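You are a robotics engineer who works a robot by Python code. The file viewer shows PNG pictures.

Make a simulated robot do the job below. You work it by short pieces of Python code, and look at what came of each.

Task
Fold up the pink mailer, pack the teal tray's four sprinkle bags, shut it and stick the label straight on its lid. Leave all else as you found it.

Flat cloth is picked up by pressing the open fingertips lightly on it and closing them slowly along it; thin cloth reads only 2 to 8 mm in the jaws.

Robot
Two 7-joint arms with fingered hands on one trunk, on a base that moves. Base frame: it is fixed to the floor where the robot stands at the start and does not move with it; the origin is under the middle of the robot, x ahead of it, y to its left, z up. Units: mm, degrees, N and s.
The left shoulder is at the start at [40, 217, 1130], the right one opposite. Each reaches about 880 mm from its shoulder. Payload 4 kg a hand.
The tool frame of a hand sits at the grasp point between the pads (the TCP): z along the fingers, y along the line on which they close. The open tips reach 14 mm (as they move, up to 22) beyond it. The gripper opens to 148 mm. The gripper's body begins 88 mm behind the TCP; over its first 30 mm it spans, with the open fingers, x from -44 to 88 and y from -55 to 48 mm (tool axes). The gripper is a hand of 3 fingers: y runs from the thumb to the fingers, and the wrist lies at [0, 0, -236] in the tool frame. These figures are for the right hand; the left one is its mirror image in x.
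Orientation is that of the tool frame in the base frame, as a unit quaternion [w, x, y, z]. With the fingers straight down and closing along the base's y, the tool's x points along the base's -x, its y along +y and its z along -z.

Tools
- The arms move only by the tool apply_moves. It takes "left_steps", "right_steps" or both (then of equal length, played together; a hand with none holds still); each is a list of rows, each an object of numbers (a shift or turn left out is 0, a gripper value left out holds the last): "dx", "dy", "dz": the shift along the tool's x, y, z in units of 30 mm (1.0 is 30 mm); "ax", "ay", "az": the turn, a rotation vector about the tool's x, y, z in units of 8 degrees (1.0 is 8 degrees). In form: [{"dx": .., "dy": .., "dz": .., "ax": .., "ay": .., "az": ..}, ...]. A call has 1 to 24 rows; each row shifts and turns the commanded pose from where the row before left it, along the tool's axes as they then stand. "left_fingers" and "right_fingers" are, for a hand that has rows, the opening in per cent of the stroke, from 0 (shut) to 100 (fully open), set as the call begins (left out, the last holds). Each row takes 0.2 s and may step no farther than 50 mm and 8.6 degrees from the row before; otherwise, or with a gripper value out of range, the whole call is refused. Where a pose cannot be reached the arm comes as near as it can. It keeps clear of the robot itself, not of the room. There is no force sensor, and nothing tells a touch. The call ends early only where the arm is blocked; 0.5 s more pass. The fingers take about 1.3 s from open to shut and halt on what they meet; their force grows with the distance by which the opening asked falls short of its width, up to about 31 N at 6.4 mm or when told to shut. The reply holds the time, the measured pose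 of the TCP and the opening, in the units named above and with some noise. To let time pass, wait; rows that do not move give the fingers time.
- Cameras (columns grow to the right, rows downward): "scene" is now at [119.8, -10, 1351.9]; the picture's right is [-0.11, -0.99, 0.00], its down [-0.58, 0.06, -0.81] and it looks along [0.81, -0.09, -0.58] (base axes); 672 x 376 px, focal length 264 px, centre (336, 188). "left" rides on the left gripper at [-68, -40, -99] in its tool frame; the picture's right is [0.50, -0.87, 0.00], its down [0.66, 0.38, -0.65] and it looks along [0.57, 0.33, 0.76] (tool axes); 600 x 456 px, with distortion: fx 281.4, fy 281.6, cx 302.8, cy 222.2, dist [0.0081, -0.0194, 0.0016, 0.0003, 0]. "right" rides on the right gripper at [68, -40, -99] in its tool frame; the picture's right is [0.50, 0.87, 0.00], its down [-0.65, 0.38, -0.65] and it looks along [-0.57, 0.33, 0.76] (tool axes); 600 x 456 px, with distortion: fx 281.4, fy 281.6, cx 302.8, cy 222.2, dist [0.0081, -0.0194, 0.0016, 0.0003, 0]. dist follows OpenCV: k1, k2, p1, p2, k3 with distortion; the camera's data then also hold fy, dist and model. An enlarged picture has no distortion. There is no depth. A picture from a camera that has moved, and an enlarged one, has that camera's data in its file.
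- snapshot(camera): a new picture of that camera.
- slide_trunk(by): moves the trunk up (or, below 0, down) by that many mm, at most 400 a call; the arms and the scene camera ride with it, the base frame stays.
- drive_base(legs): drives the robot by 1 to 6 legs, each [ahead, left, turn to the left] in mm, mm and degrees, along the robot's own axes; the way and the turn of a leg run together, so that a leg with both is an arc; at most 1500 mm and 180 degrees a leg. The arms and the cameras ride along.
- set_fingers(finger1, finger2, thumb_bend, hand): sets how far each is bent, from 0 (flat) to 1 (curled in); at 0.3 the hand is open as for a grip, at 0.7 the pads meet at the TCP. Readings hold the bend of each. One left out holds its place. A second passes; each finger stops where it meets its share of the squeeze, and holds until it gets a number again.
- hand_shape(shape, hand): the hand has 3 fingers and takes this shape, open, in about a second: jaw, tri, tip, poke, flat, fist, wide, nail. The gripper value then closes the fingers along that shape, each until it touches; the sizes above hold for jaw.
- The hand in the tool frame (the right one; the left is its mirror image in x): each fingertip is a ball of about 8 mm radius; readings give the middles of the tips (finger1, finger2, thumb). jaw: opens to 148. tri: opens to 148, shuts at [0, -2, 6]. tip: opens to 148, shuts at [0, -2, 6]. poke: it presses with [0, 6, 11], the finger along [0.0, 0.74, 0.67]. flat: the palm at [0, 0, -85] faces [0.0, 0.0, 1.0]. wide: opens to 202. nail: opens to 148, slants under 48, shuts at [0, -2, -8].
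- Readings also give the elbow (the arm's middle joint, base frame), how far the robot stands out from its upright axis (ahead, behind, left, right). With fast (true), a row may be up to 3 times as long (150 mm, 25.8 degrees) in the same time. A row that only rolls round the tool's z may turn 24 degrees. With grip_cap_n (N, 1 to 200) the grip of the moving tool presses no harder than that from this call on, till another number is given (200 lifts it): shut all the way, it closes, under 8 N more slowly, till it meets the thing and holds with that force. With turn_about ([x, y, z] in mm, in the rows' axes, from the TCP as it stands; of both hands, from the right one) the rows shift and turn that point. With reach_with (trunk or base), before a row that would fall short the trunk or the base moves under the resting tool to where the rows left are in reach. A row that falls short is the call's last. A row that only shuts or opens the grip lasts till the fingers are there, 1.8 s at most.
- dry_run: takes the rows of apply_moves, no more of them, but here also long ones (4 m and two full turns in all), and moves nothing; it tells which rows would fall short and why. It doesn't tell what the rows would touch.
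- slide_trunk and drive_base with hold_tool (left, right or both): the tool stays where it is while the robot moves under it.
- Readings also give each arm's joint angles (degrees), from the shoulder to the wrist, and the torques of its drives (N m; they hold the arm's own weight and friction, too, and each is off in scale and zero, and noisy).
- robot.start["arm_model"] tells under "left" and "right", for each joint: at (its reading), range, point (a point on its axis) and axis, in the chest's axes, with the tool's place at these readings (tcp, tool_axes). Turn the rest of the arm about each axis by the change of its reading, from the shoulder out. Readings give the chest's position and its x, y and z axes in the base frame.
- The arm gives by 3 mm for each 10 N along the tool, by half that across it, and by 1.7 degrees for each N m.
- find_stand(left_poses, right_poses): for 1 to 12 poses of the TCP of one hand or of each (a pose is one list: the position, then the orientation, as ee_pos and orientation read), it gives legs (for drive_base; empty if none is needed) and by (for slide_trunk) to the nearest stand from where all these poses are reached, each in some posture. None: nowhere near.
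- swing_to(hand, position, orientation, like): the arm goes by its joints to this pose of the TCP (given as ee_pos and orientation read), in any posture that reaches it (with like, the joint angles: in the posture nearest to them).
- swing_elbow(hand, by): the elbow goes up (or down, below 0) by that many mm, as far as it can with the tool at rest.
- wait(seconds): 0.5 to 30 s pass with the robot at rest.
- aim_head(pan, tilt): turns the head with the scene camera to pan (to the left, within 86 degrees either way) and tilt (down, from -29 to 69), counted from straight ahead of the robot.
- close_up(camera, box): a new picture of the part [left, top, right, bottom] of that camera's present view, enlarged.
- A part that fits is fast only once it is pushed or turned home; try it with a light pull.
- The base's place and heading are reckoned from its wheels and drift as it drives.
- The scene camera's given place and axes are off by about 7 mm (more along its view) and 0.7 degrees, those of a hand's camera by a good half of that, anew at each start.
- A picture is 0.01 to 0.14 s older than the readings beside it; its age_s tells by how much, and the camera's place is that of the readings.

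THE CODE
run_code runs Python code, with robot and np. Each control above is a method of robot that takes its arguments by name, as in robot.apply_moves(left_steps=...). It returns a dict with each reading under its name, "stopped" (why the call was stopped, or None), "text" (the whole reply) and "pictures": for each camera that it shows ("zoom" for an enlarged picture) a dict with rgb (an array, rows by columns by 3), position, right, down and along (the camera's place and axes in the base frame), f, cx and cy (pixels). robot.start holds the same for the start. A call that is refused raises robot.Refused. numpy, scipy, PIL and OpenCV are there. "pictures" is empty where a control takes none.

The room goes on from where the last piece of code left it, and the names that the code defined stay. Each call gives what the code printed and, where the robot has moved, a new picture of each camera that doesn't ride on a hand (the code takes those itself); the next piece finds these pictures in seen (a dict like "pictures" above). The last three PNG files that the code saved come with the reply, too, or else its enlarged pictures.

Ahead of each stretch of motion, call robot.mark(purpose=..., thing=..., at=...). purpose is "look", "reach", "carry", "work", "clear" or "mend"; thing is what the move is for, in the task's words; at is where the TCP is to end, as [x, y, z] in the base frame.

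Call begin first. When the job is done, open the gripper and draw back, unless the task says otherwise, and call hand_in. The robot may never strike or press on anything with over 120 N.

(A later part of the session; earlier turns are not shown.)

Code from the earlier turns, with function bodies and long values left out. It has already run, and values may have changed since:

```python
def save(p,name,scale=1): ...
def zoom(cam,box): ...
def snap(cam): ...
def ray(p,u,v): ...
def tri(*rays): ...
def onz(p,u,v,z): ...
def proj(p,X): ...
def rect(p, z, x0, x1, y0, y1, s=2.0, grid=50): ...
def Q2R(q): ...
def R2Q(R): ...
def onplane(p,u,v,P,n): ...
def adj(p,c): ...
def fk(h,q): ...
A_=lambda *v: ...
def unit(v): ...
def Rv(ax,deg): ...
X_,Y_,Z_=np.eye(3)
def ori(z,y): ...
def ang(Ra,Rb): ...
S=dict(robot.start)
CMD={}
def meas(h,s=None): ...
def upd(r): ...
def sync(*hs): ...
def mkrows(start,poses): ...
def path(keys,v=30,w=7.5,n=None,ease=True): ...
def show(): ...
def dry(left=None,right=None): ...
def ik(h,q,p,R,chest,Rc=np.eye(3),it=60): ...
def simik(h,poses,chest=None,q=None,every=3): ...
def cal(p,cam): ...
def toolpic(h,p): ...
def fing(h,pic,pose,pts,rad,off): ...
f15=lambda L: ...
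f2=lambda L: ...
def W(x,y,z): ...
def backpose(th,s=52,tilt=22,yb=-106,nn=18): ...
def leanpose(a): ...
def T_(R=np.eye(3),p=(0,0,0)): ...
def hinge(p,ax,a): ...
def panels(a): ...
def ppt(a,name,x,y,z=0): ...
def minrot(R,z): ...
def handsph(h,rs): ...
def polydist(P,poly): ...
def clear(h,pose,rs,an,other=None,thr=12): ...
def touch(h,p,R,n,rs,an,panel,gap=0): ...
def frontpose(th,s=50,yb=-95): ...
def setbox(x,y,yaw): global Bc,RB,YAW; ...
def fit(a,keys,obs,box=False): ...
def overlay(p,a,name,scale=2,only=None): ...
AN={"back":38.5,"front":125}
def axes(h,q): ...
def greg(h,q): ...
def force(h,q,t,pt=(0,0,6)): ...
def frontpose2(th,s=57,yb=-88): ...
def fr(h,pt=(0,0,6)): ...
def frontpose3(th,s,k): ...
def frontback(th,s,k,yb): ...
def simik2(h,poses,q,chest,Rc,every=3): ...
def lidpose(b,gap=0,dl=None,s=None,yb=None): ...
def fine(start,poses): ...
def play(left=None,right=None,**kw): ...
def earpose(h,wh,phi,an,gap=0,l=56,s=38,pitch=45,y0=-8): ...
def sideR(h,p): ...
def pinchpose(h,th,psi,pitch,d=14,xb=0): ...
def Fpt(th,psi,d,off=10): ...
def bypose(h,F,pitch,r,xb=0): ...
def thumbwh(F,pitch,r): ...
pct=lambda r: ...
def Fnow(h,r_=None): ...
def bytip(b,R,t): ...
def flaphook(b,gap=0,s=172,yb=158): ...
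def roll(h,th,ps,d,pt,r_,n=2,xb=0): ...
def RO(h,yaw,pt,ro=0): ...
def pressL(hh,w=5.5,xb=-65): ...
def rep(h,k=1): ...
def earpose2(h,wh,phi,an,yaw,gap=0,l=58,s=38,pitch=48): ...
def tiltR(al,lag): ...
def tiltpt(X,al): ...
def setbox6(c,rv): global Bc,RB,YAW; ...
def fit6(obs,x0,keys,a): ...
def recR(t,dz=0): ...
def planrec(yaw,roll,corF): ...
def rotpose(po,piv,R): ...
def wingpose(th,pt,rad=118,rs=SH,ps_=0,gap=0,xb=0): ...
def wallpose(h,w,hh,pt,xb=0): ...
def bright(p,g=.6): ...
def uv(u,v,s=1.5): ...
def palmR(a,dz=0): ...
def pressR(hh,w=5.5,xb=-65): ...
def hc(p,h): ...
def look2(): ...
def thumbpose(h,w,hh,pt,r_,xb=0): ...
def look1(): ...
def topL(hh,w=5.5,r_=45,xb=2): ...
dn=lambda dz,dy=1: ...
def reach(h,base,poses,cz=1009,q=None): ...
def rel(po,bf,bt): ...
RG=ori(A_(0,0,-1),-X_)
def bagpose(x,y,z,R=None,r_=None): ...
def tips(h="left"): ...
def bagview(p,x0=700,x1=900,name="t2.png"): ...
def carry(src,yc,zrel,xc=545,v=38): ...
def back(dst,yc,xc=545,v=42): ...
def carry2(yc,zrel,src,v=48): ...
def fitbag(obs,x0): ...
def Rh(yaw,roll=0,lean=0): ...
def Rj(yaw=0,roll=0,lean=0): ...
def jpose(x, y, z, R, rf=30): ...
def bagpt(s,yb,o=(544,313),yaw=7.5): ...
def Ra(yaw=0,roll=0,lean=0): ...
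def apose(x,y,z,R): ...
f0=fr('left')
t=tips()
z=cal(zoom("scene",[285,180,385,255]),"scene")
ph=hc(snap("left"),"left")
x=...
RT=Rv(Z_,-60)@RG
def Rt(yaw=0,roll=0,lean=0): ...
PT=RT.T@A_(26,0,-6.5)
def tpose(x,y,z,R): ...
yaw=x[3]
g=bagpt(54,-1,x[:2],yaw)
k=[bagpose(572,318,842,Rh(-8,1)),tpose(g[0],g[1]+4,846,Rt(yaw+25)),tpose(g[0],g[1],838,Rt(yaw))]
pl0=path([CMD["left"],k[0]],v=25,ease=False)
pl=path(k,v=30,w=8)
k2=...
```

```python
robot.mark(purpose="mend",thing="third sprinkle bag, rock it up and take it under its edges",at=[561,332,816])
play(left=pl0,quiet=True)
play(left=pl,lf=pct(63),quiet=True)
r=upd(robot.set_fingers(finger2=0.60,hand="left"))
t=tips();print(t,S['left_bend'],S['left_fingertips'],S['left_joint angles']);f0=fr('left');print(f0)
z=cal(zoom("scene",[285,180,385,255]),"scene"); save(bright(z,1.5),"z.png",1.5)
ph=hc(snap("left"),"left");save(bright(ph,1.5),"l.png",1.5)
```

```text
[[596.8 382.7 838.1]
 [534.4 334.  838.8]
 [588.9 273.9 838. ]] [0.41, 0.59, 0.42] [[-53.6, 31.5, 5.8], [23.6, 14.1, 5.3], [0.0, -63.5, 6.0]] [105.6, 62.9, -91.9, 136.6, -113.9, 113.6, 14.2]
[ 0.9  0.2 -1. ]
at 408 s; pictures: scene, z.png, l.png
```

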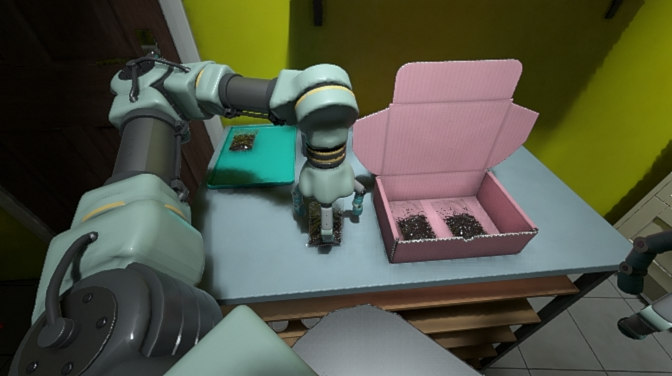

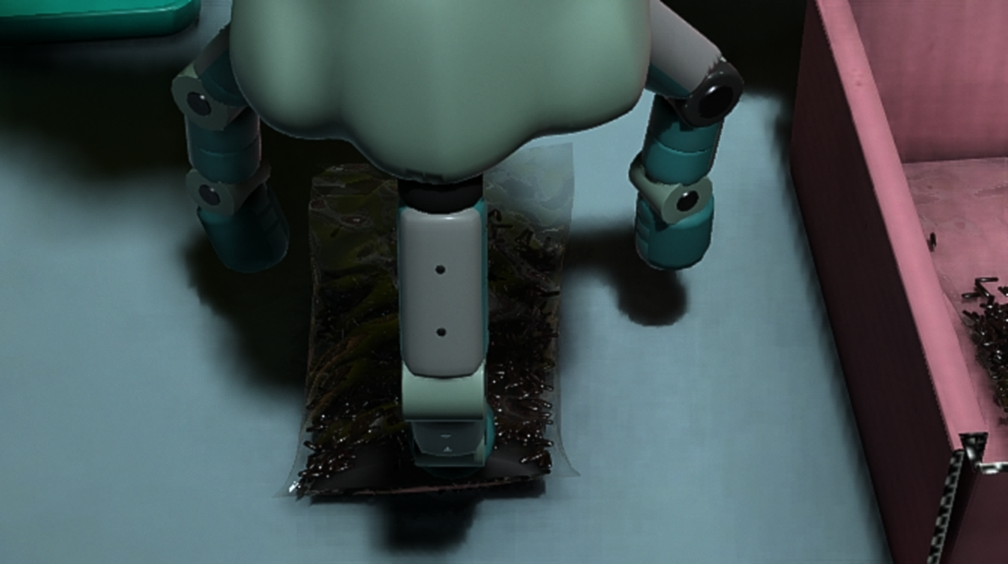

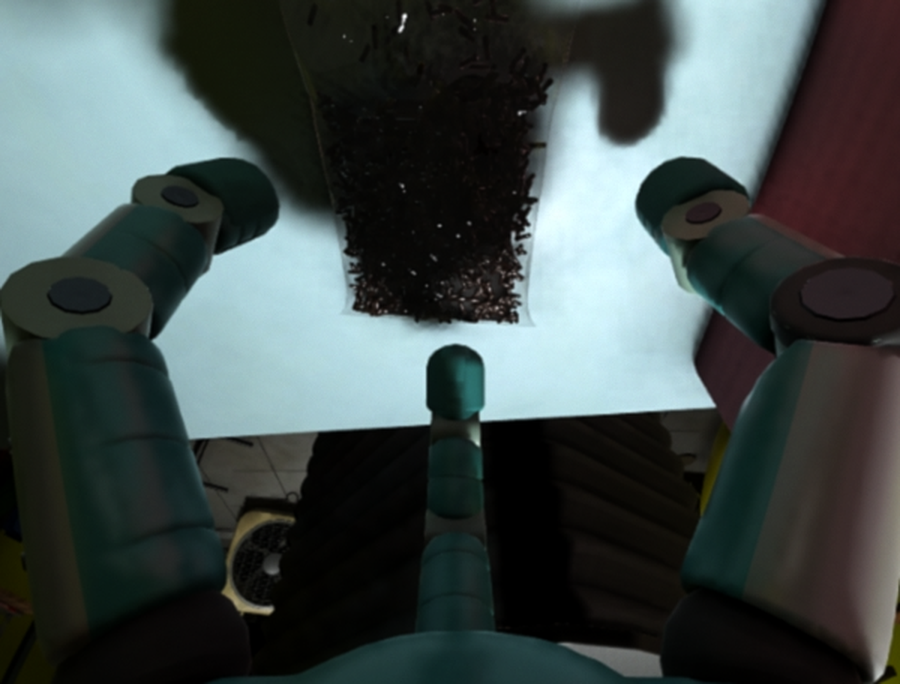

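```python
x,Rb=fitbag([(z,"nl",*uv(275,496)),(z,"nr",*uv(580,475)),(z,"fl",*uv(313,173)),(z,"fr",*uv(574,143)),(ph,"nl",*uv(342,316)),(ph,"nr",*uv(535,326))],[530,335,812,-4,4,-7])
yaw=x[3];g=bagpt(54,-1,x[:2],yaw);print(g)
play(left=path([CMD["left"],tpose(g[0]-1,g[1]-1.5,824,Rt(yaw)),tpose(g[0]-1.5,g[1]-1.5,811,Rt(yaw))],v=7,ease=False),quiet=True)
t=tips();print(t,S['left_bend'],S['left_fingertips'],fr('left')-f0)
z=cal(zoom("scene",[280,180,380,255]),"scene"); save(bright(z,1.5),"z.png",1.5)
ph=hc(snap("left"),"left");save(bright(ph,1.5),"l.png",1.5)
```

```text
[533.6 342.7 812.1  -4.3   4.9  -6.3] rms 1.09 {'nl': array([536., 380., 808.]), 'nr': array([531., 305., 816.]), 'fl': array([663., 371., 797.]), 'fr': array([658., 295., 805.])}
tips in bag frame [[ 57.6  41.   35.8]
 [ -0.8 -11.5  25.6]
 [ 57.9 -67.4  23.7]]
[587.3 337.6   0. ]
[[594.1 390.7 812.1]
 [533.1 341.3 811.2]
 [587.1 281.8 811.8]] [0.41, 0.6, 0.42] [[-53.6, 31.5, 5.8], [22.8, 13.6, 6.5], [0.0, -63.5, 6.0]] [ 0.  -0.2 -0.9]
at 409 s; pictures: scene, z.png, l.png
```

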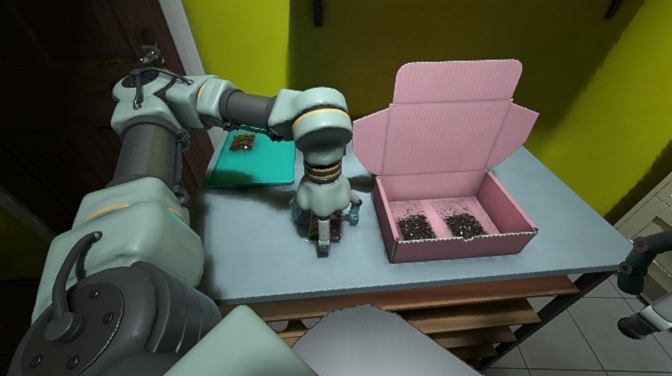

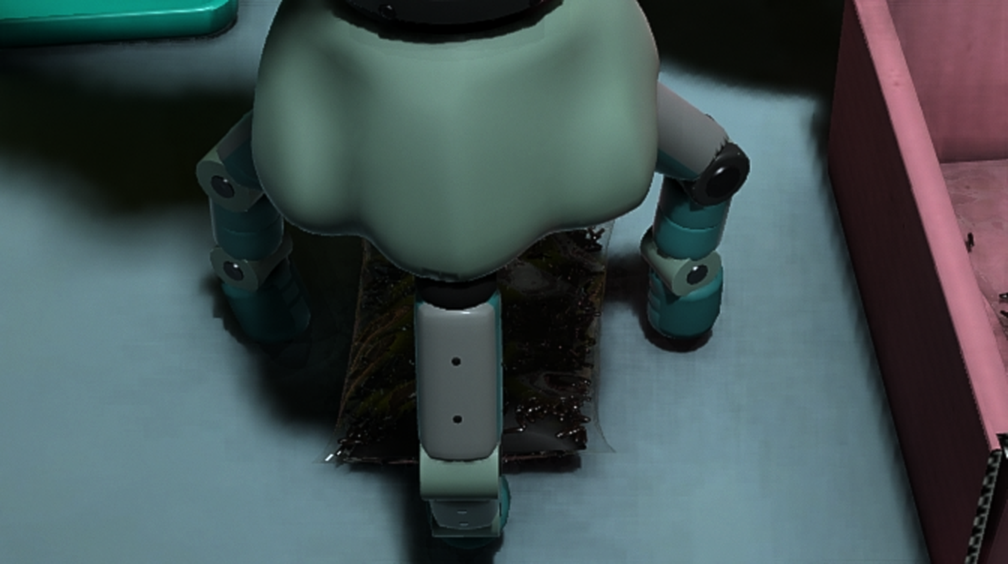

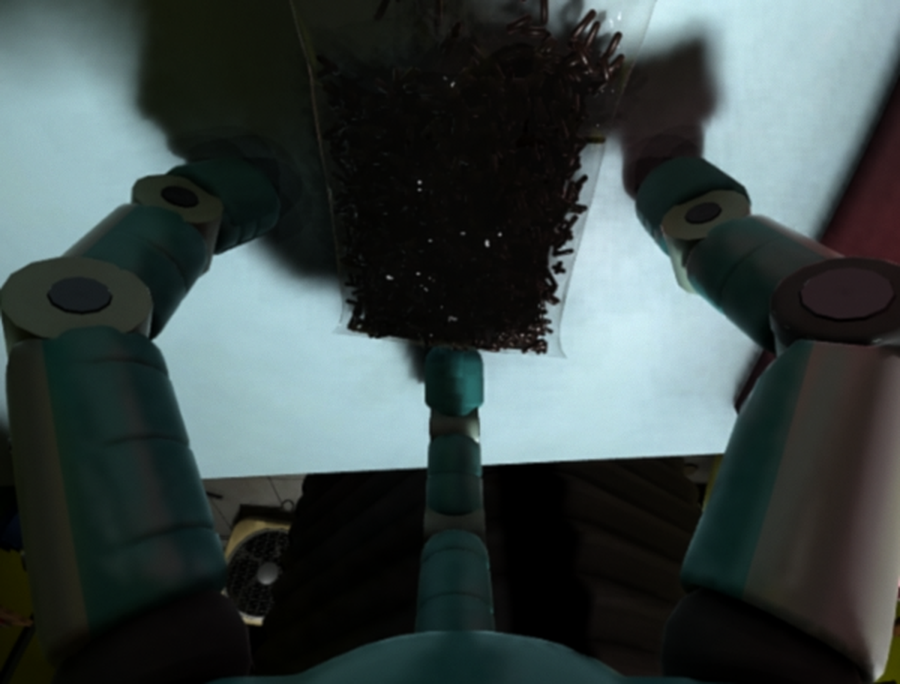

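```python
x,Rb=fitbag([(z,"nl",*uv(316,462)),(z,"nr",*uv(615,454)),(ph,"nl",*uv(333,334)),(ph,"nr",*uv(567,357))],[543,340,812,-5,4.5,-7])
P2=A_(.866*26,13,6.5)
def ppose(x,y,z,R): return A_(x,y,z)-R@P2,R      # by the presser (finger2) tip
yaw=x[3];q=bagpt(12,-6,x[:2],yaw);print(q)
Rp=Rt(yaw+5,0,15)
k=[CMD["left"],ppose(534,338,830,Rt(yaw,0,3)),ppose(q[0]-1,q[1]-1.5,836,Rp),ppose(q[0]-1,q[1]-1.5,828,Rp)]
pl=path(k,v=15,w=6);_=dry(pl,None);print(len(pl),[clear("left",po,(63,26,63),AN,thr=20) for po in pl[-2:]])
```

```text
[543.  341.9 811.  -11.3  40.2  -7.1] rms 1.09 {'nl': array([547., 379., 807.]), 'nr': array([539., 305., 815.]), 'fl': array([643., 360., 725.]), 'fr': array([634., 285., 732.])}
tips in bag frame [[ 30.3  54.   33.9]
 [ -7.5  -1.7  -6.3]
 [ 41.5 -54.4  29.6]]
[553.6 333.7   0. ]
every row is in reach
left fingertips at the last pose, as now bent (base frame): [[615.0, 381.0, 814.0], [553.0, 334.0, 828.0], [603.0, 273.0, 814.0]]
5 ['table:12(thT)', 'table:4(thT)']
at 409 s; pictures: scene
```

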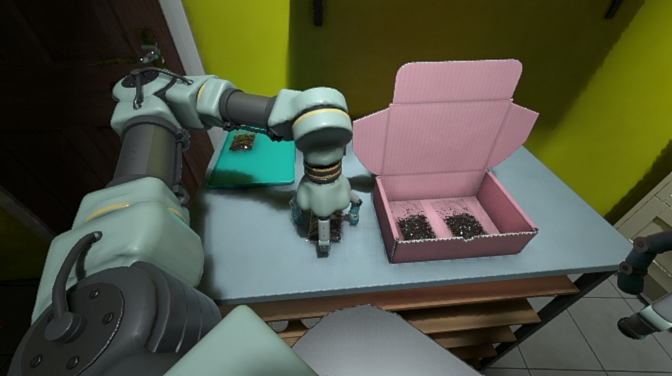

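```python
yaw=-6.2;x0=A_(543,342);q=bagpt(12,-6,x0,yaw);print(q)
Rp=Rt(yaw+3.5,0,15)
k=[CMD["left"],ppose(533,339,830,Rt(yaw,0,3)),ppose(q[0]-1,q[1]-1.5,835,Rp),ppose(q[0]-1.5,q[1]-1.5,825,Rp)]
play(left=path(k,v=14,w=6),quiet=True)
t=tips();print(t,S['left_bend'],S['left_fingertips'],fr('left')-f0)
z=cal(zoom("scene",[280,180,380,255]),"scene"); save(bright(z,1.5),"z.png",1.5)
ph=hc(snap("left"),"left");save(bright(ph,1.5),"l.png",1.5)
```

```text
[554.3 334.7   0. ]
[[610.6 385.2 813.4]
 [552.6 333.7 828.5]
 [606.3 276.2 813. ]] [0.41, 0.6, 0.42] [[-53.6, 31.5, 5.8], [23.3, 13.2, 5.7], [0.0, -63.5, 6.0]] [-0.   0.4 -1.2]
at 411 s; pictures: scene, z.png, l.png
```

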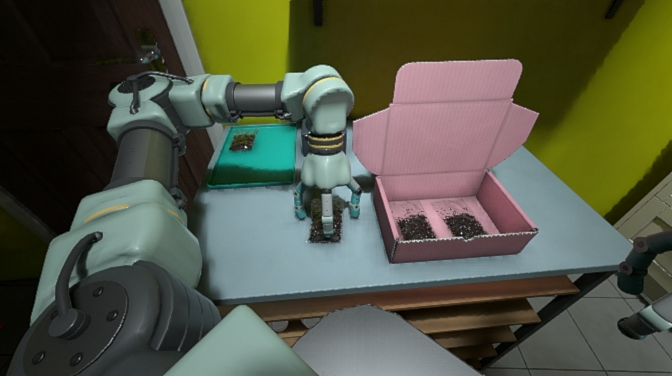

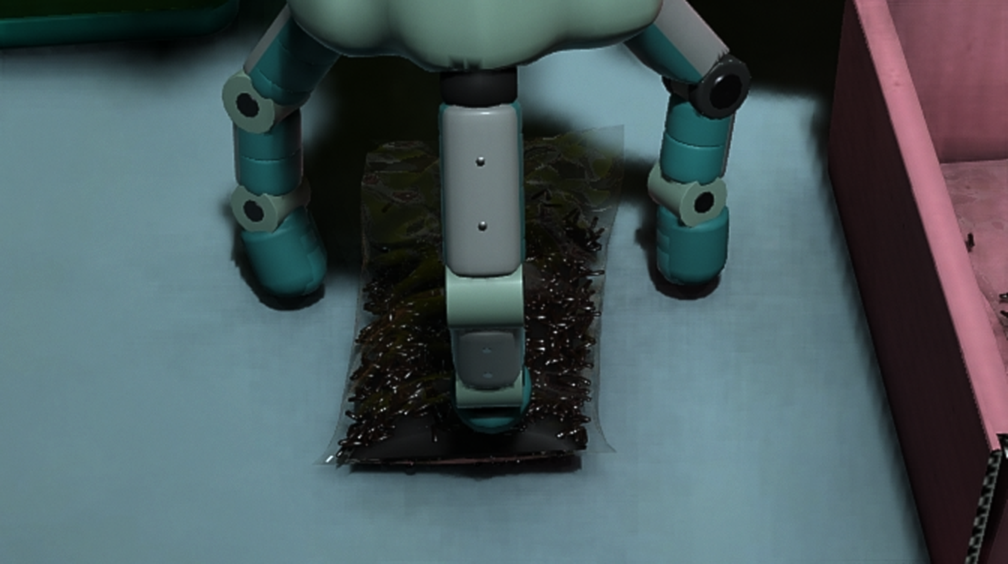

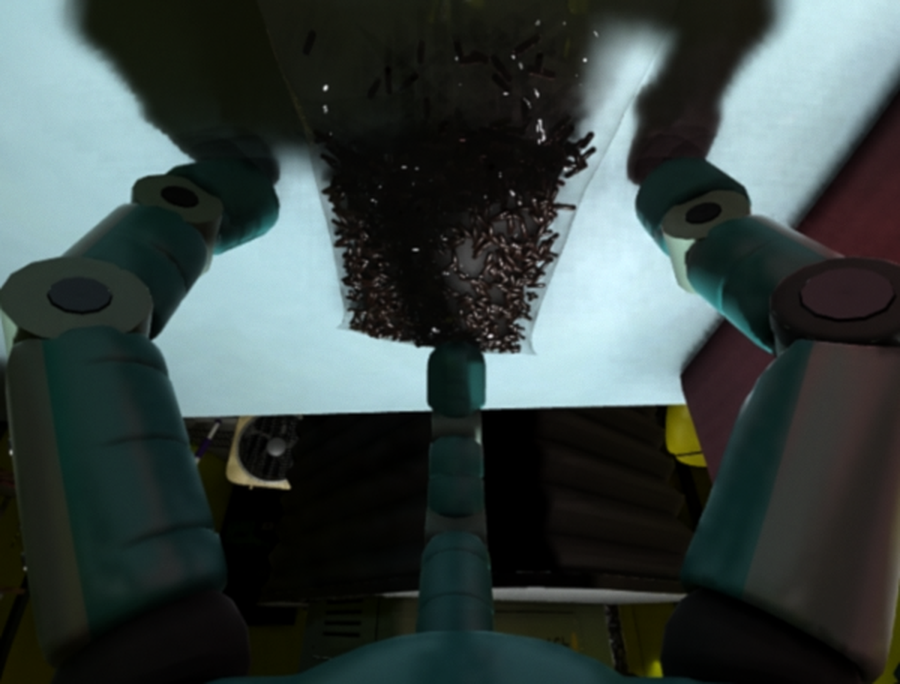

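```python
Rp=Rt(yaw+3.5,0,12.5)
play(left=path([CMD["left"],ppose(q[0]-3,q[1]-1.5,820,Rp)],n=2,ease=False),quiet=True)
t=tips();print(t,S['left_bend'],S['left_fingertips'],fr('left')-f0)
z=cal(zoom("scene",[280,180,380,255]),"scene"); save(bright(z,1.5),"z.png",1.5)
ph=hc(snap("left"),"left");save(bright(ph,1.5),"l.png",1.5)
```

```text
[[611.2 385.3 809.4]
 [553.9 333.7 822.9]
 [607.  276.3 809.2]] [0.41, 0.61, 0.42] [[-53.6, 31.5, 5.8], [22.4, 12.6, 4.7], [0.0, -63.5, 6.0]] [-0.1  0.7 -0.9]
at 412 s; pictures: scene, z.png, l.png
```

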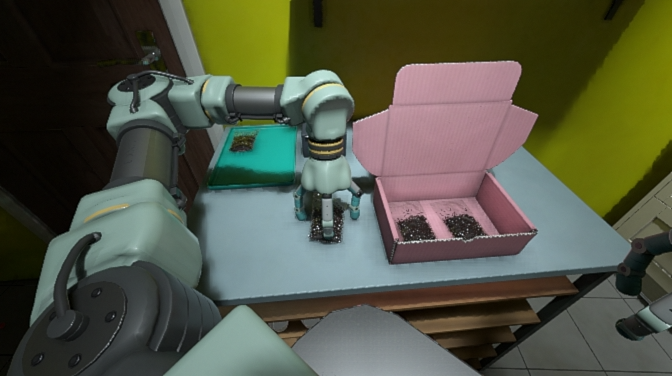

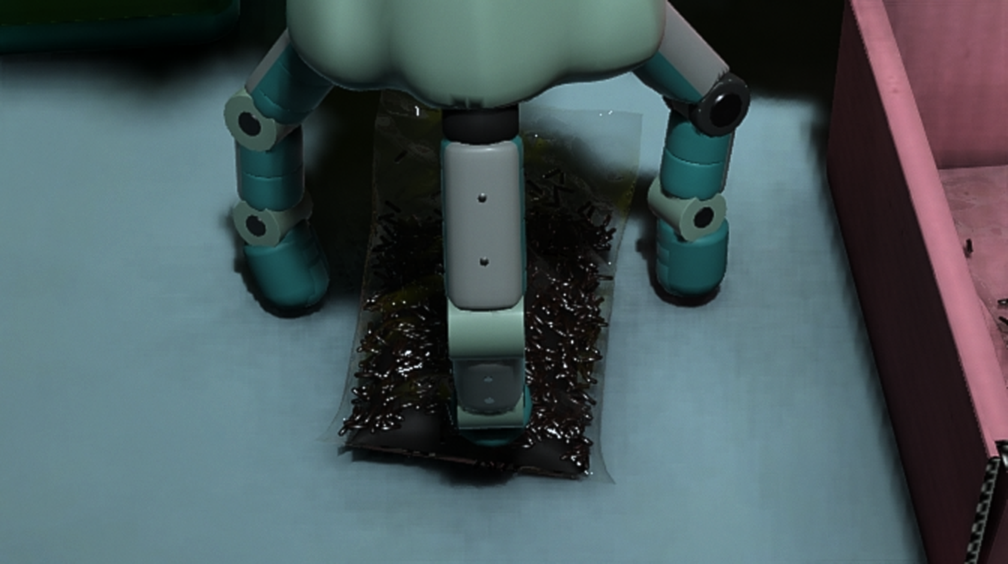

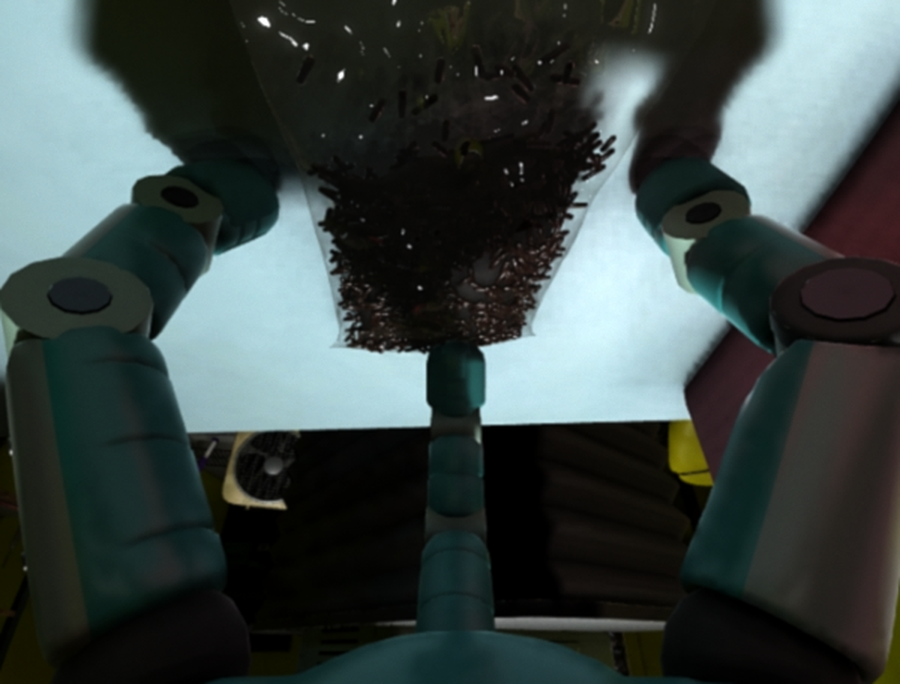

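```python
x,Rb=fitbag([(z,"nl",*uv(318,441)),(z,"nr",*uv(616,485)),(z,"fr",*uv(642,114)),(ph,"nl",*uv(330,347)),(ph,"nr",*uv(535,337))],[543,340,808,-6,-8,4])
for s_ in (50,57,64): print(s_,x[:3]+Rb@A_(s_,37.6,0),x[:3]+Rb@A_(s_,-37.6,0))
```

```text
[546.  341.8 807.3  -9.6  -5.    7.6] rms 0.99 {'nl': array([552., 379., 812.]), 'nr': array([540., 305., 802.]), 'fl': array([677., 358., 823.]), 'fr': array([665., 283., 813.])}
tips in bag frame [[ 57.   52.9  -9.9]
 [ 10.5  -4.7  15.5]
 [ 70.9 -54.5   2.9]]
50 [600.9 370.4 816.6] [589.4 296.7 806.7]
57 [607.8 369.2 817.2] [596.2 295.5 807.3]
64 [614.7 368.  817.8] [603.1 294.4 807.9]
at 412 s; pictures: none, as the robot has not moved
```

```python
Rp=Rt(-7.5,0,9.5)
play(left=path([CMD["left"],ppose(q[0]-3.5,q[1]+3,817.5,Rp)],n=3,ease=False),quiet=True)
t=tips();print(t,S['left_bend'],S['left_fingertips'],fr('left')-f0)
z=cal(zoom("scene",[280,180,380,255]),"scene"); save(bright(z,1.5),"z.png",1.5)
ph=hc(snap("left"),"left");save(bright(ph,1.5),"l.png",1.5)
```

```text
[[617.  385.2 808.6]
 [554.1 338.6 817.9]
 [602.4 276.2 807.6]] [0.41, 0.61, 0.42] [[-54.8, 31.9, 5.4], [21.8, 13.1, 5.2], [0.0, -63.5, 6.0]] [ 0.2 -0.4 -0.5]
at 413 s; pictures: scene, z.png, l.png
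```

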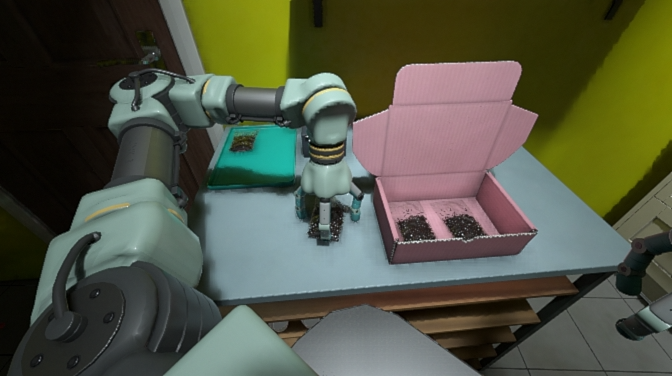

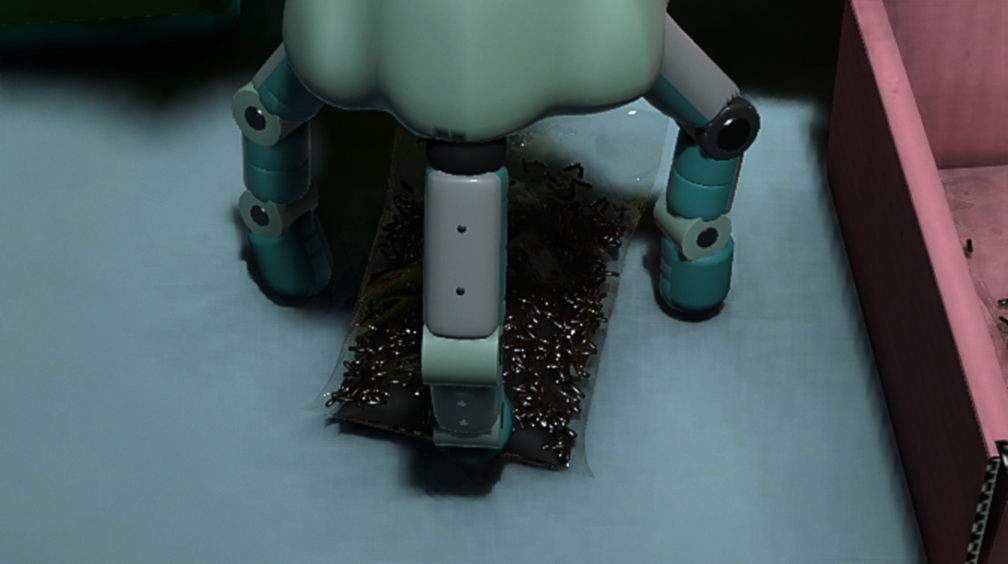

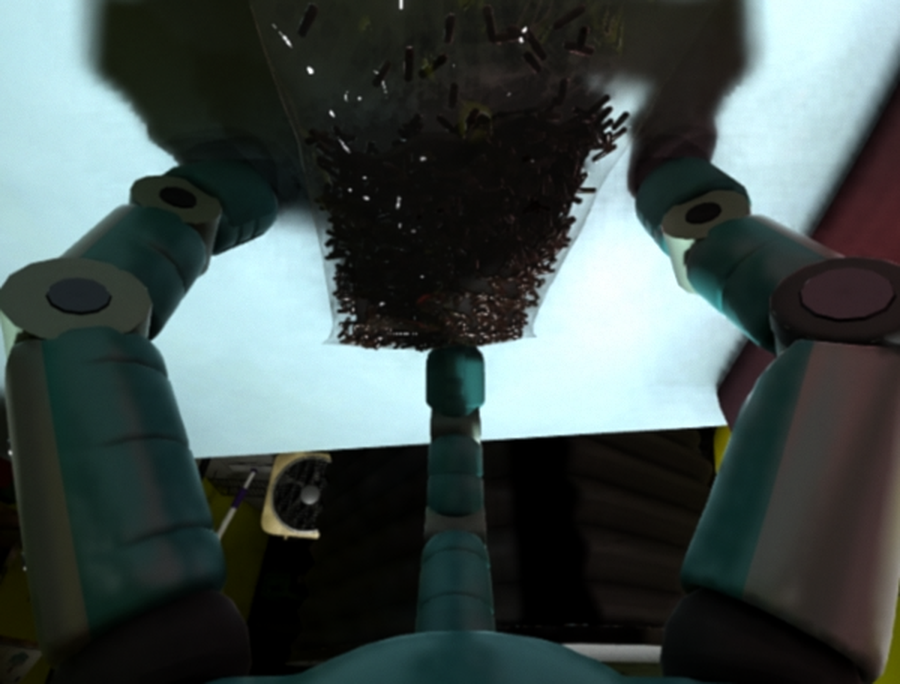

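```python
x,Rb=fitbag([(z,"nl",*uv(305,411)),(z,"nr",*uv(594,479)),(z,"fr",*uv(668,111)),(ph,"nl",*uv(322,344)),(ph,"nr",*uv(537,337))],[543,340,808,-6,-8,4])
for s_ in (45,57): print(s_,x[:3]+Rb@A_(s_,37.6,0),x[:3]+Rb@A_(s_,-37.6,0))
```

```text
[551.6 346.1 808.1 -15.5  -5.5   8. ] rms 0.98 {'nl': array([561., 382., 813.]), 'nr': array([542., 310., 803.]), 'fl': array([683., 349., 826.]), 'fr': array([664., 276., 815.])}
tips in bag frame [[ 52.4  54.  -12.1]
 [  5.3  -5.2  10.2]
 [ 67.3 -54.3   0.6]]
45 [604.2 370.2 817.6] [585.3 298.1 807.2]
57 [615.7 367.  818.7] [596.8 295.  808.4]
at 413 s; pictures: none, as the robot has not moved
```

```python
pc=CMD["left"][0]+CMD["left"][1]@P2;print(pc)
Rp=Rt(-11,7,5.2)
play(left=path([CMD["left"],ppose(pc[0],pc[1],pc[2]+0.3,Rp)],n=3,ease=False),quiet=True,grip_cap_n=14)
t=tips();print(t,S['left_bend'],np.round((t-x[:3])@Rb,1),fr('left')-f0)
z=cal(zoom("scene",[280,180,380,255]),"scene"); save(bright(z,1.5),"z.png",1.5)
ph=hc(snap("left"),"left");save(bright(ph,1.5),"l.png",1.5)
```

```text
[550.8 337.7 817.5]
[[619.4 381.  819.6]
 [552.  337.9 817.7]
 [598.9 274.7 807.3]] [0.4, 0.6, 0.42] [[ 56.9  52.   -1.2]
 [  3.5  -6.4  10.3]
 [ 64.3 -56.6   0.9]] [ 0.2  1.1 -0.2]
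at 415 s; pictures: scene, z.png, l.png
```

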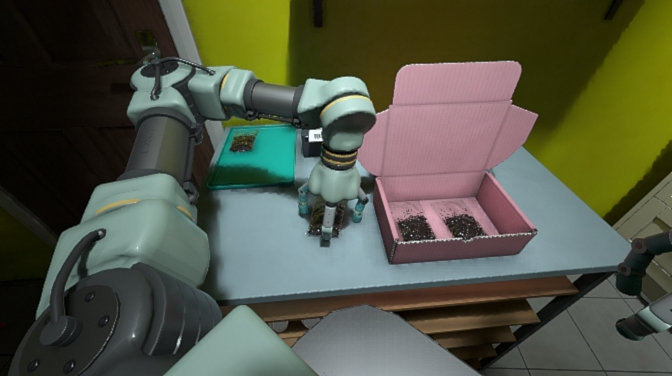

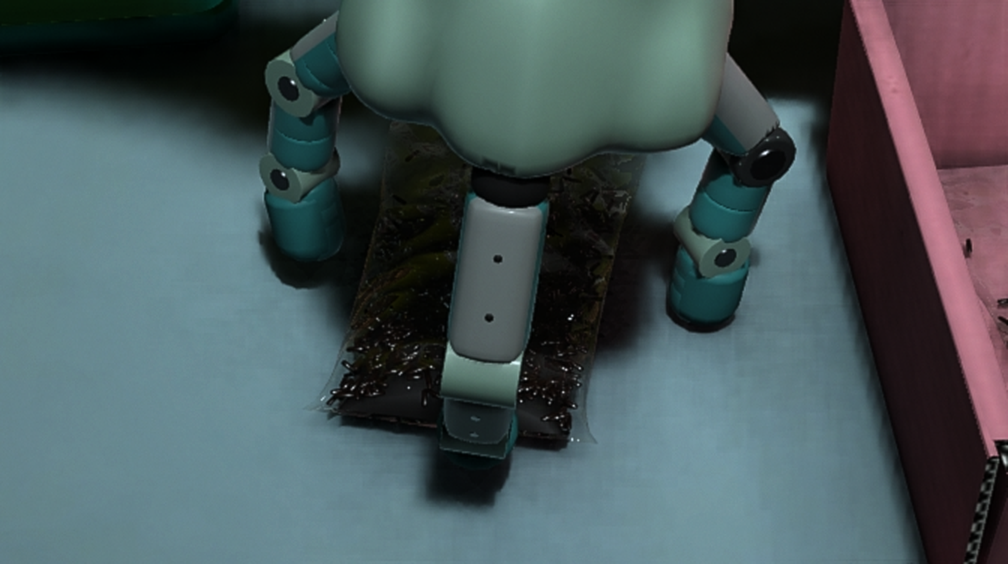

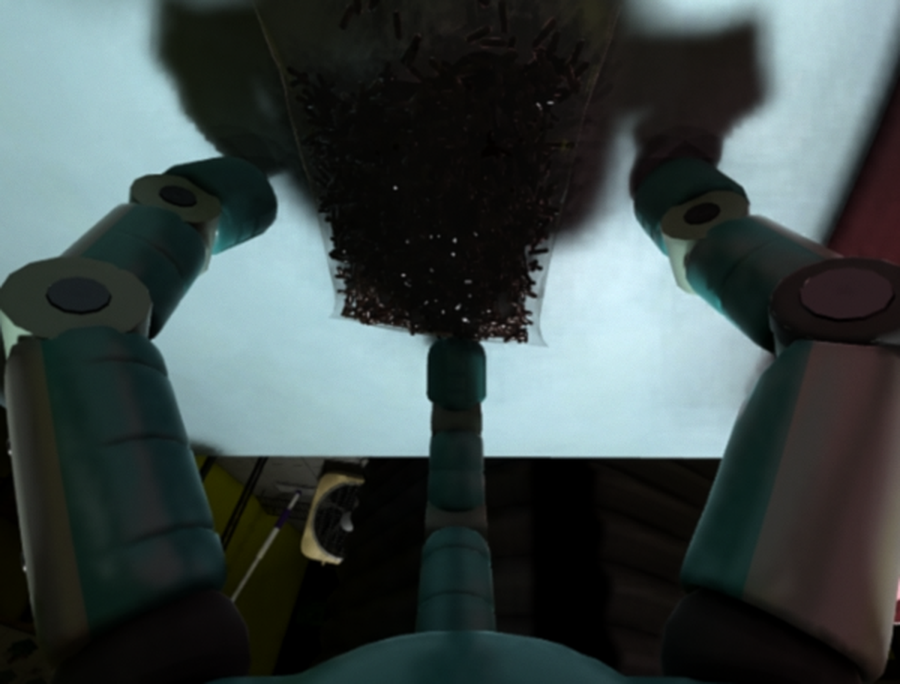

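```python
x,Rb=fitbag([(z,"nl",*uv(305,409)),(z,"nr",*uv(598,443)),(z,"fl",*uv(392,122)),(ph,"nl",*uv(331,317)),(ph,"nr",*uv(547,346))],[553,340,808,-12,0,0])
for s_ in (45,57): print(s_,x[:3]+Rb@A_(s_,37.6,0),x[:3]+Rb@A_(s_,-37.6,0))
```

```text
[557.4 345.2 808.1 -10.9   6.4  -0.8] rms 1.36 {'nl': array([564., 382., 808.]), 'nr': array([550., 308., 809.]), 'fl': array([689., 359., 793.]), 'fr': array([675., 284., 794.])}
tips in bag frame [[ 52.6  46.6  18.1]
 [ -4.9  -8.3   9. ]
 [ 53.9 -61.5   4.5]]
45 [608.3 373.7 802.5] [594.2 299.8 803.5]
57 [620.  371.4 801.2] [605.9 297.6 802.2]
at 415 s; pictures: none, as the robot has not moved
```

```python
UL=RT.T@A_(36,62.4,-6.5);UR=RT.T@A_(16.5,-28.6,-6.5);UM=(UL+UR)/2
def Ru(yaw=0,roll=0,lean=0): return Rv(Z_,yaw)@Rv(X_,roll)@Rv(Y_,lean)@Rv(Z_,12.1)@RT
def upose(x,y,z,R): return A_(x,y,z)-R@UM,R
yaw=-11;g=bagpt(45,0,(557,345),yaw);print(g)
k=[CMD["left"],ppose(548,337,834,Rt(-8,4,3)),upose(g[0]-1,g[1]-1.5,837,Ru(yaw))]
pl=path(k,v=18,w=6);print(len(pl),[clear("left",po,(80,26,63),AN,thr=20) for po in pl[-1:]])
play(left=pl,quiet=True)
r=upd(robot.set_fingers(finger1=0.31,finger2=0.768,thumb_bend=0.54,hand="left"))
t=tips();print(t,S['left_bend'],S['left_fingertips']);f0=fr('left');print(f0)
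z=cal(zoom("scene",[280,175,380,250]),"scene"); save(bright(z,1.5),"z.png",1.5)
ph=hc(snap("left"),"left");save(bright(ph,1.5),"l.png",1.5)
```

```text
[601.2 336.4   0. ]
4 ['']
[[612.  384.2 836.2]
 [577.6 318.8 845.3]
 [596.2 284.9 839. ]] [0.34, 0.75, 0.54] [[-65.0, 38.2, 7.1], [-1.7, -0.1, -1.5], [-0.1, -38.7, 4.9]]
[ 0.8  0.3 -1. ]
at 418 s; pictures: scene, z.png, l.png
```

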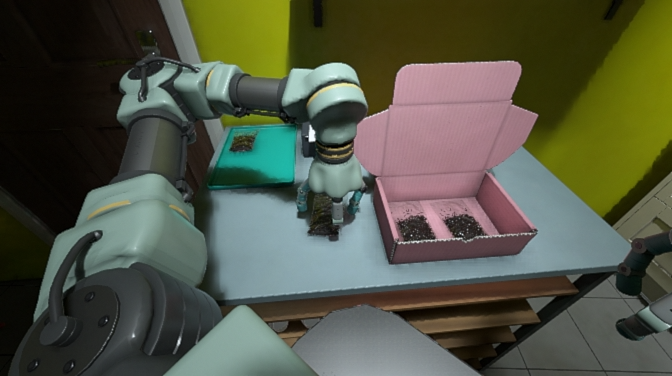

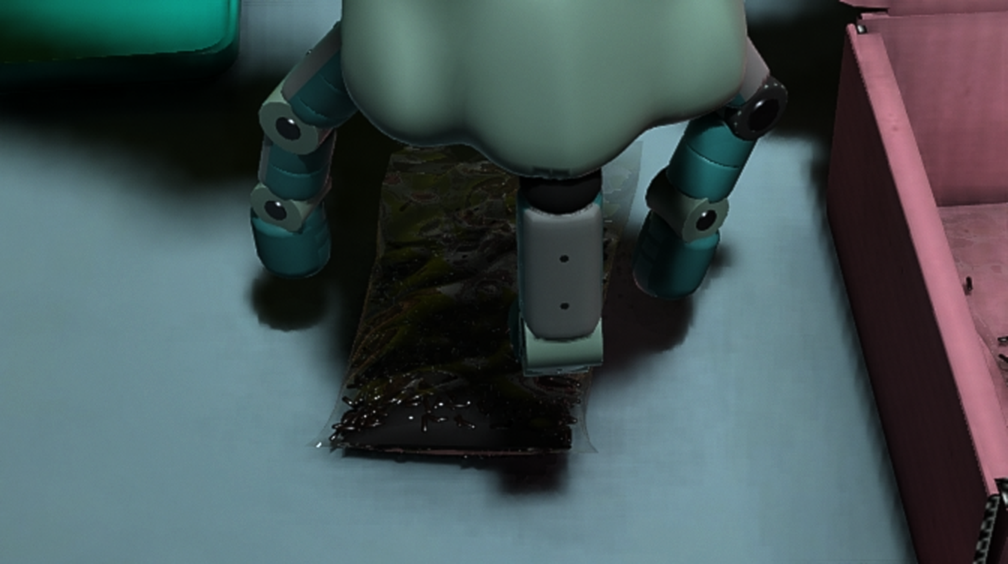

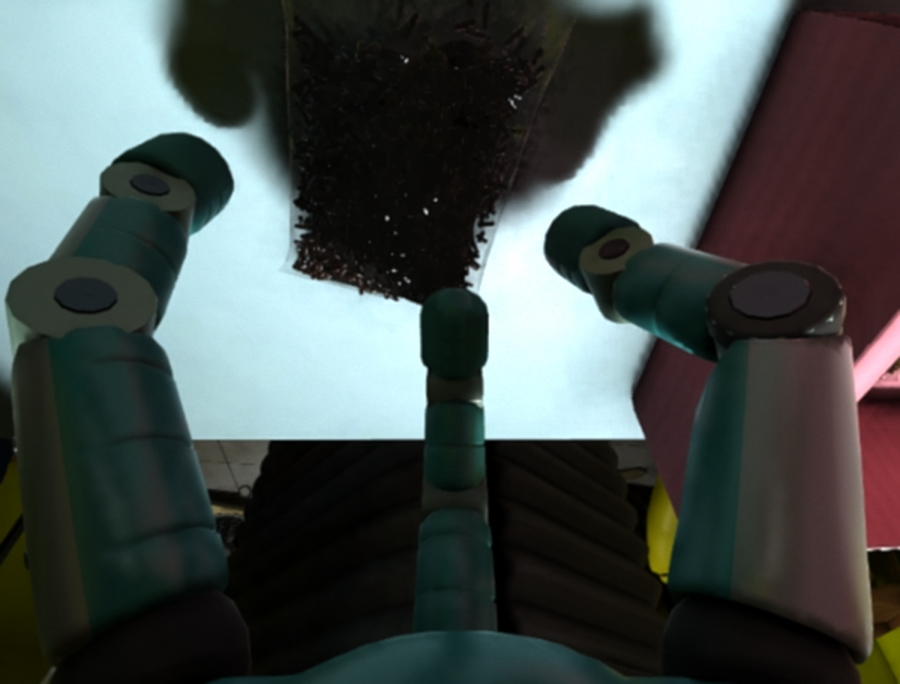

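```python
x,Rb=fitbag([(z,"nl",*uv(306,447)),(z,"nr",*uv(596,452)),(z,"fl",*uv(393,153)),(z,"fr",*uv(643,140)),(ph,"nl",*uv(282,267))],[557,345,812,-11,4,-7])
yaw=x[3];g=bagpt(45,0,x[:2],yaw);print(g)
play(left=path([CMD["left"],upose(g[0]-1,g[1]-1.5,819,Ru(yaw))],v=6,ease=False),quiet=True)
t=tips();print(t,S['left_bend'],S['left_fingertips'],np.round((t-x[:3])@Rb,1),fr('left')-f0)
```

```text
[560.3 345.9 810.1 -11.5   4.5  -7.9] rms 1.05 {'nl': array([567., 382., 805.]), 'nr': array([553., 309., 815.]), 'fl': array([692., 358., 795.]), 'fr': array([678., 284., 805.])}
tips in bag frame [[ 40.9  43.4  35.6]
 [ 19.6 -27.9  33.3]
 [ 44.9 -56.6  25. ]]
[604.4 336.9   0. ]
[[616.9 388.4 818.9]
 [580.4 319.5 827.5]
 [597.8 286.2 820.3]] [0.31, 0.76, 0.54] [[-68.4, 39.7, 5.9], [-2.0, -1.2, -2.5], [-0.1, -38.7, 4.9]] [[ 46.2  50.7  19.6]
 [ 23.6 -24.3  16.1]
 [ 47.8 -52.5   6.9]] [ 0.4  0.3 -1.5]
at 419 s; pictures: scene
```

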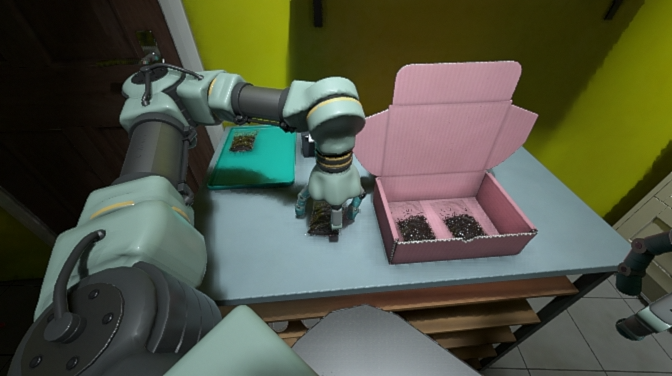

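```python
r=upd(robot.set_fingers(finger2=0.822,thumb_bend=0.555,hand="left"))
print(tips(),S['left_fingertips'])
play(left=path([CMD["left"],upose(g[0]-1,g[1]-0.8,808.6,Ru(yaw))],n=3,ease=False),quiet=True)
t=tips();print(t,S['left_bend'],S['left_fingertips'],fr('left')-f0)
z=cal(zoom("scene",[280,175,380,250]),"scene"); save(bright(z,1.5),"z.png",1.5)
ph=hc(snap("left"),"left");save(bright(ph,1.5),"l.png",1.5)
```

```text
[[616.9 388.5 819. ]
 [588.3 320.4 836.6]
 [595.7 287.9 818.8]] [[-68.4, 39.7, 5.9], [-9.2, -4.6, -11.5], [0.9, -36.2, 6.5]]
[[615.9 388.3 809.2]
 [587.5 319.5 826.8]
 [594.8 290.  810.5]] [0.31, 0.82, 0.55] [[-68.4, 39.7, 5.9], [-9.0, -5.3, -11.5], [-0.3, -34.3, 5.0]] [ 0.1  0.7 -1.5]
at 421 s; pictures: scene, z.png, l.png
```

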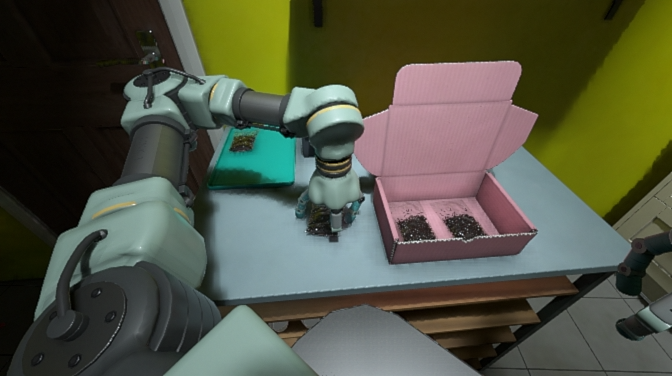

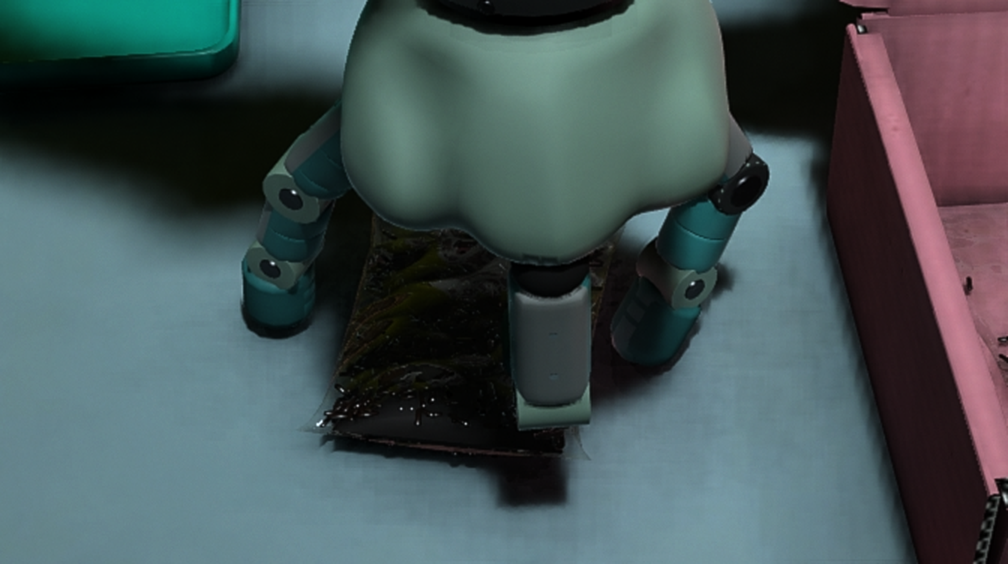

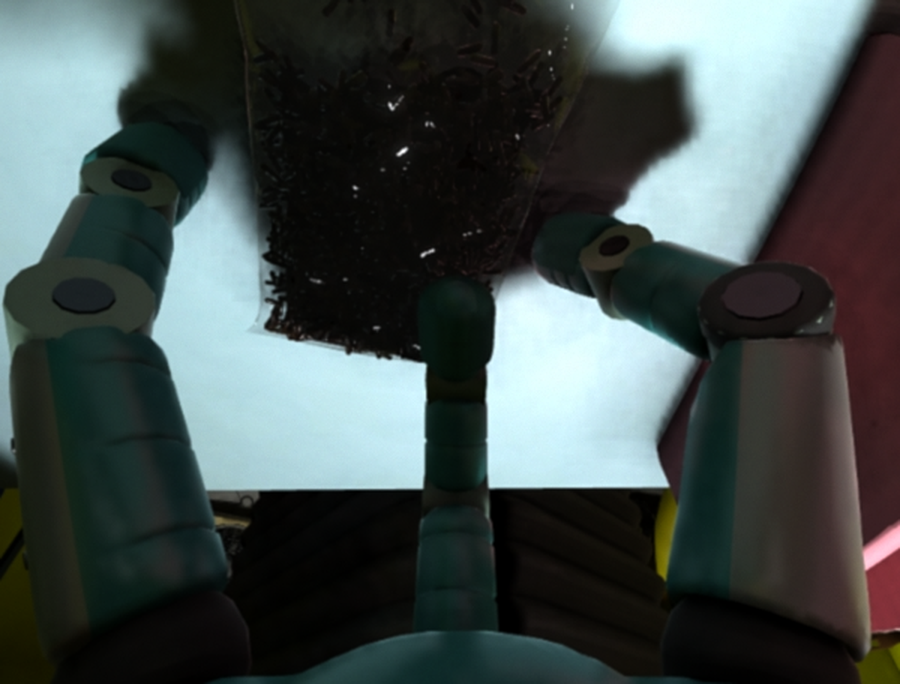

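```python
x,Rb=fitbag([(z,"nl",*uv(304,430)),(z,"nr",*uv(591,460)),(ph,"nl",*uv(246,331))],[560,346,811,-11.5,3,0]) if False else (x,Rb)
print(tri(ray(z,*uv(304,430)),ray(ph,*uv(246,331))))
o,d=ray(z,*uv(591,460));nl_=tri(ray(z,*uv(304,430)),ray(ph,*uv(246,331)))[0]
for zz in (806,809,812,815):
    X=o+d*(zz-o[2])/d[2];print(zz,X,np.linalg.norm(X-nl_),np.degrees(np.arctan2(X[0]-nl_[0],nl_[1]-X[1])))
def hop(yc,zr,xc=560,lean=-6):
    RA=Ru(0,0,lean)
    return [upose(585,332,858,Ru(-8,0,-2)),upose(556,305,912,RA),upose(549,215,916,RA),upose(552,yc+35,910,RA),upose(xc,yc+2,872,RA),upose(xc,yc,zr,RA)]
pl=path([CMD["left"]]+hop(76,835),v=47);print(len(pl));_=dry(pl,None)
for po in pl: print(np.round(po[0]+po[1]@UM),clear("left",po,(73,5,31),AN,thr=22))
```

```text
(array([569.4, 384.8, 810.9]), [0.9145677142995883, 0.9145677142995103])
806 [556.9 308.6 806. ] 77.38550677383212 -9.356610278878941
809 [554.6 308.8 809. ] 77.42893076836017 -11.05902180302086
812 [552.3 309.1 812. ] 77.65680163711414 -12.752167351836759
815 [550.  309.3 815. ] 78.06750425347646 -14.433194333706318
11
every row is in reach
left fingertips at the last pose, as now bent (base frame): [[563.0, 131.0, 837.0], [547.0, 58.0, 853.0], [561.0, 30.0, 838.0]]
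[597. 336. 828.] table:19(thT)
[581. 331. 866.] 
[562. 315. 904.] 
[553. 288. 914.] 
[550. 245. 916.] 
[549. 203. 916.] 
[550. 160. 915.] 
[551. 121. 911.] 
[557.  88. 894.] 
[560.  77. 856.] front:10(f2K)
[560.  76. 835.] base:21(f2T) front:-2(f2K) iR:16(thK)
at 421 s; pictures: scene
```

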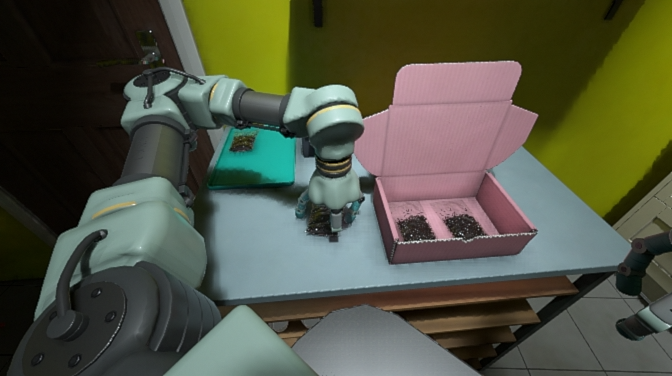

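```python
play(left=[upose(g[0]-1,g[1]-0.8,807.4,Ru(yaw,0,5))],quiet=True,grip_cap_n=14)
print(tips(),fr('left')-f0)
r=upd(robot.set_fingers(finger1=0.44,thumb_bend=0.61,hand="left"))
t=tips();sp=np.linalg.norm(t[0]-t[2]);print(t,sp,S['left_bend'],S['left_fingertips'],fr('left')-f0)
z0=zoom("scene",[280,175,380,250])
if 86<sp<94.5 and t[0][2]<810.5 and t[2][2]<811:
    robot.mark(purpose="carry",thing="third sprinkle bag",at=[538,60,845])
    play(left=path([CMD["left"]]+hop(76,838,559,-3),v=47),quiet=True)
    t=tips();print("carried",t,np.linalg.norm(t[0]-t[2]),S['left_bend'],fr('left')-f0)
    save(snap("left"),"l.png");save(zoom("scene",[300,150,540,280]),"z.png",1.5)
save(bright(z0,1.5),"z0.png",1.5)
```

```text
[[617.  389.5 807.6]
 [590.3 320.3 826.3]
 [595.  291.3 808.7]] [-0.3  0.2 -0.2]
[[612.  382.6 807.6]
 [590.  322.  828.4]
 [591.4 299.  809.2]] 86.14156952366264 [0.36, 0.82, 0.61] [[-60.9, 35.0, 8.1], [-9.9, -4.8, -12.0], [-0.5, -26.4, 6.6]] [ 0.1 -0.8 -2.4]
carried [[558.3 118.  837.9]
 [545.6  57.  857.4]
 [553.4  36.3 840.1]] 81.92221920822216 [0.38, 0.82, 0.61] [0.  0.9 0.7]
at 427 s; pictures: scene, l.png, z.png, z0.png
```

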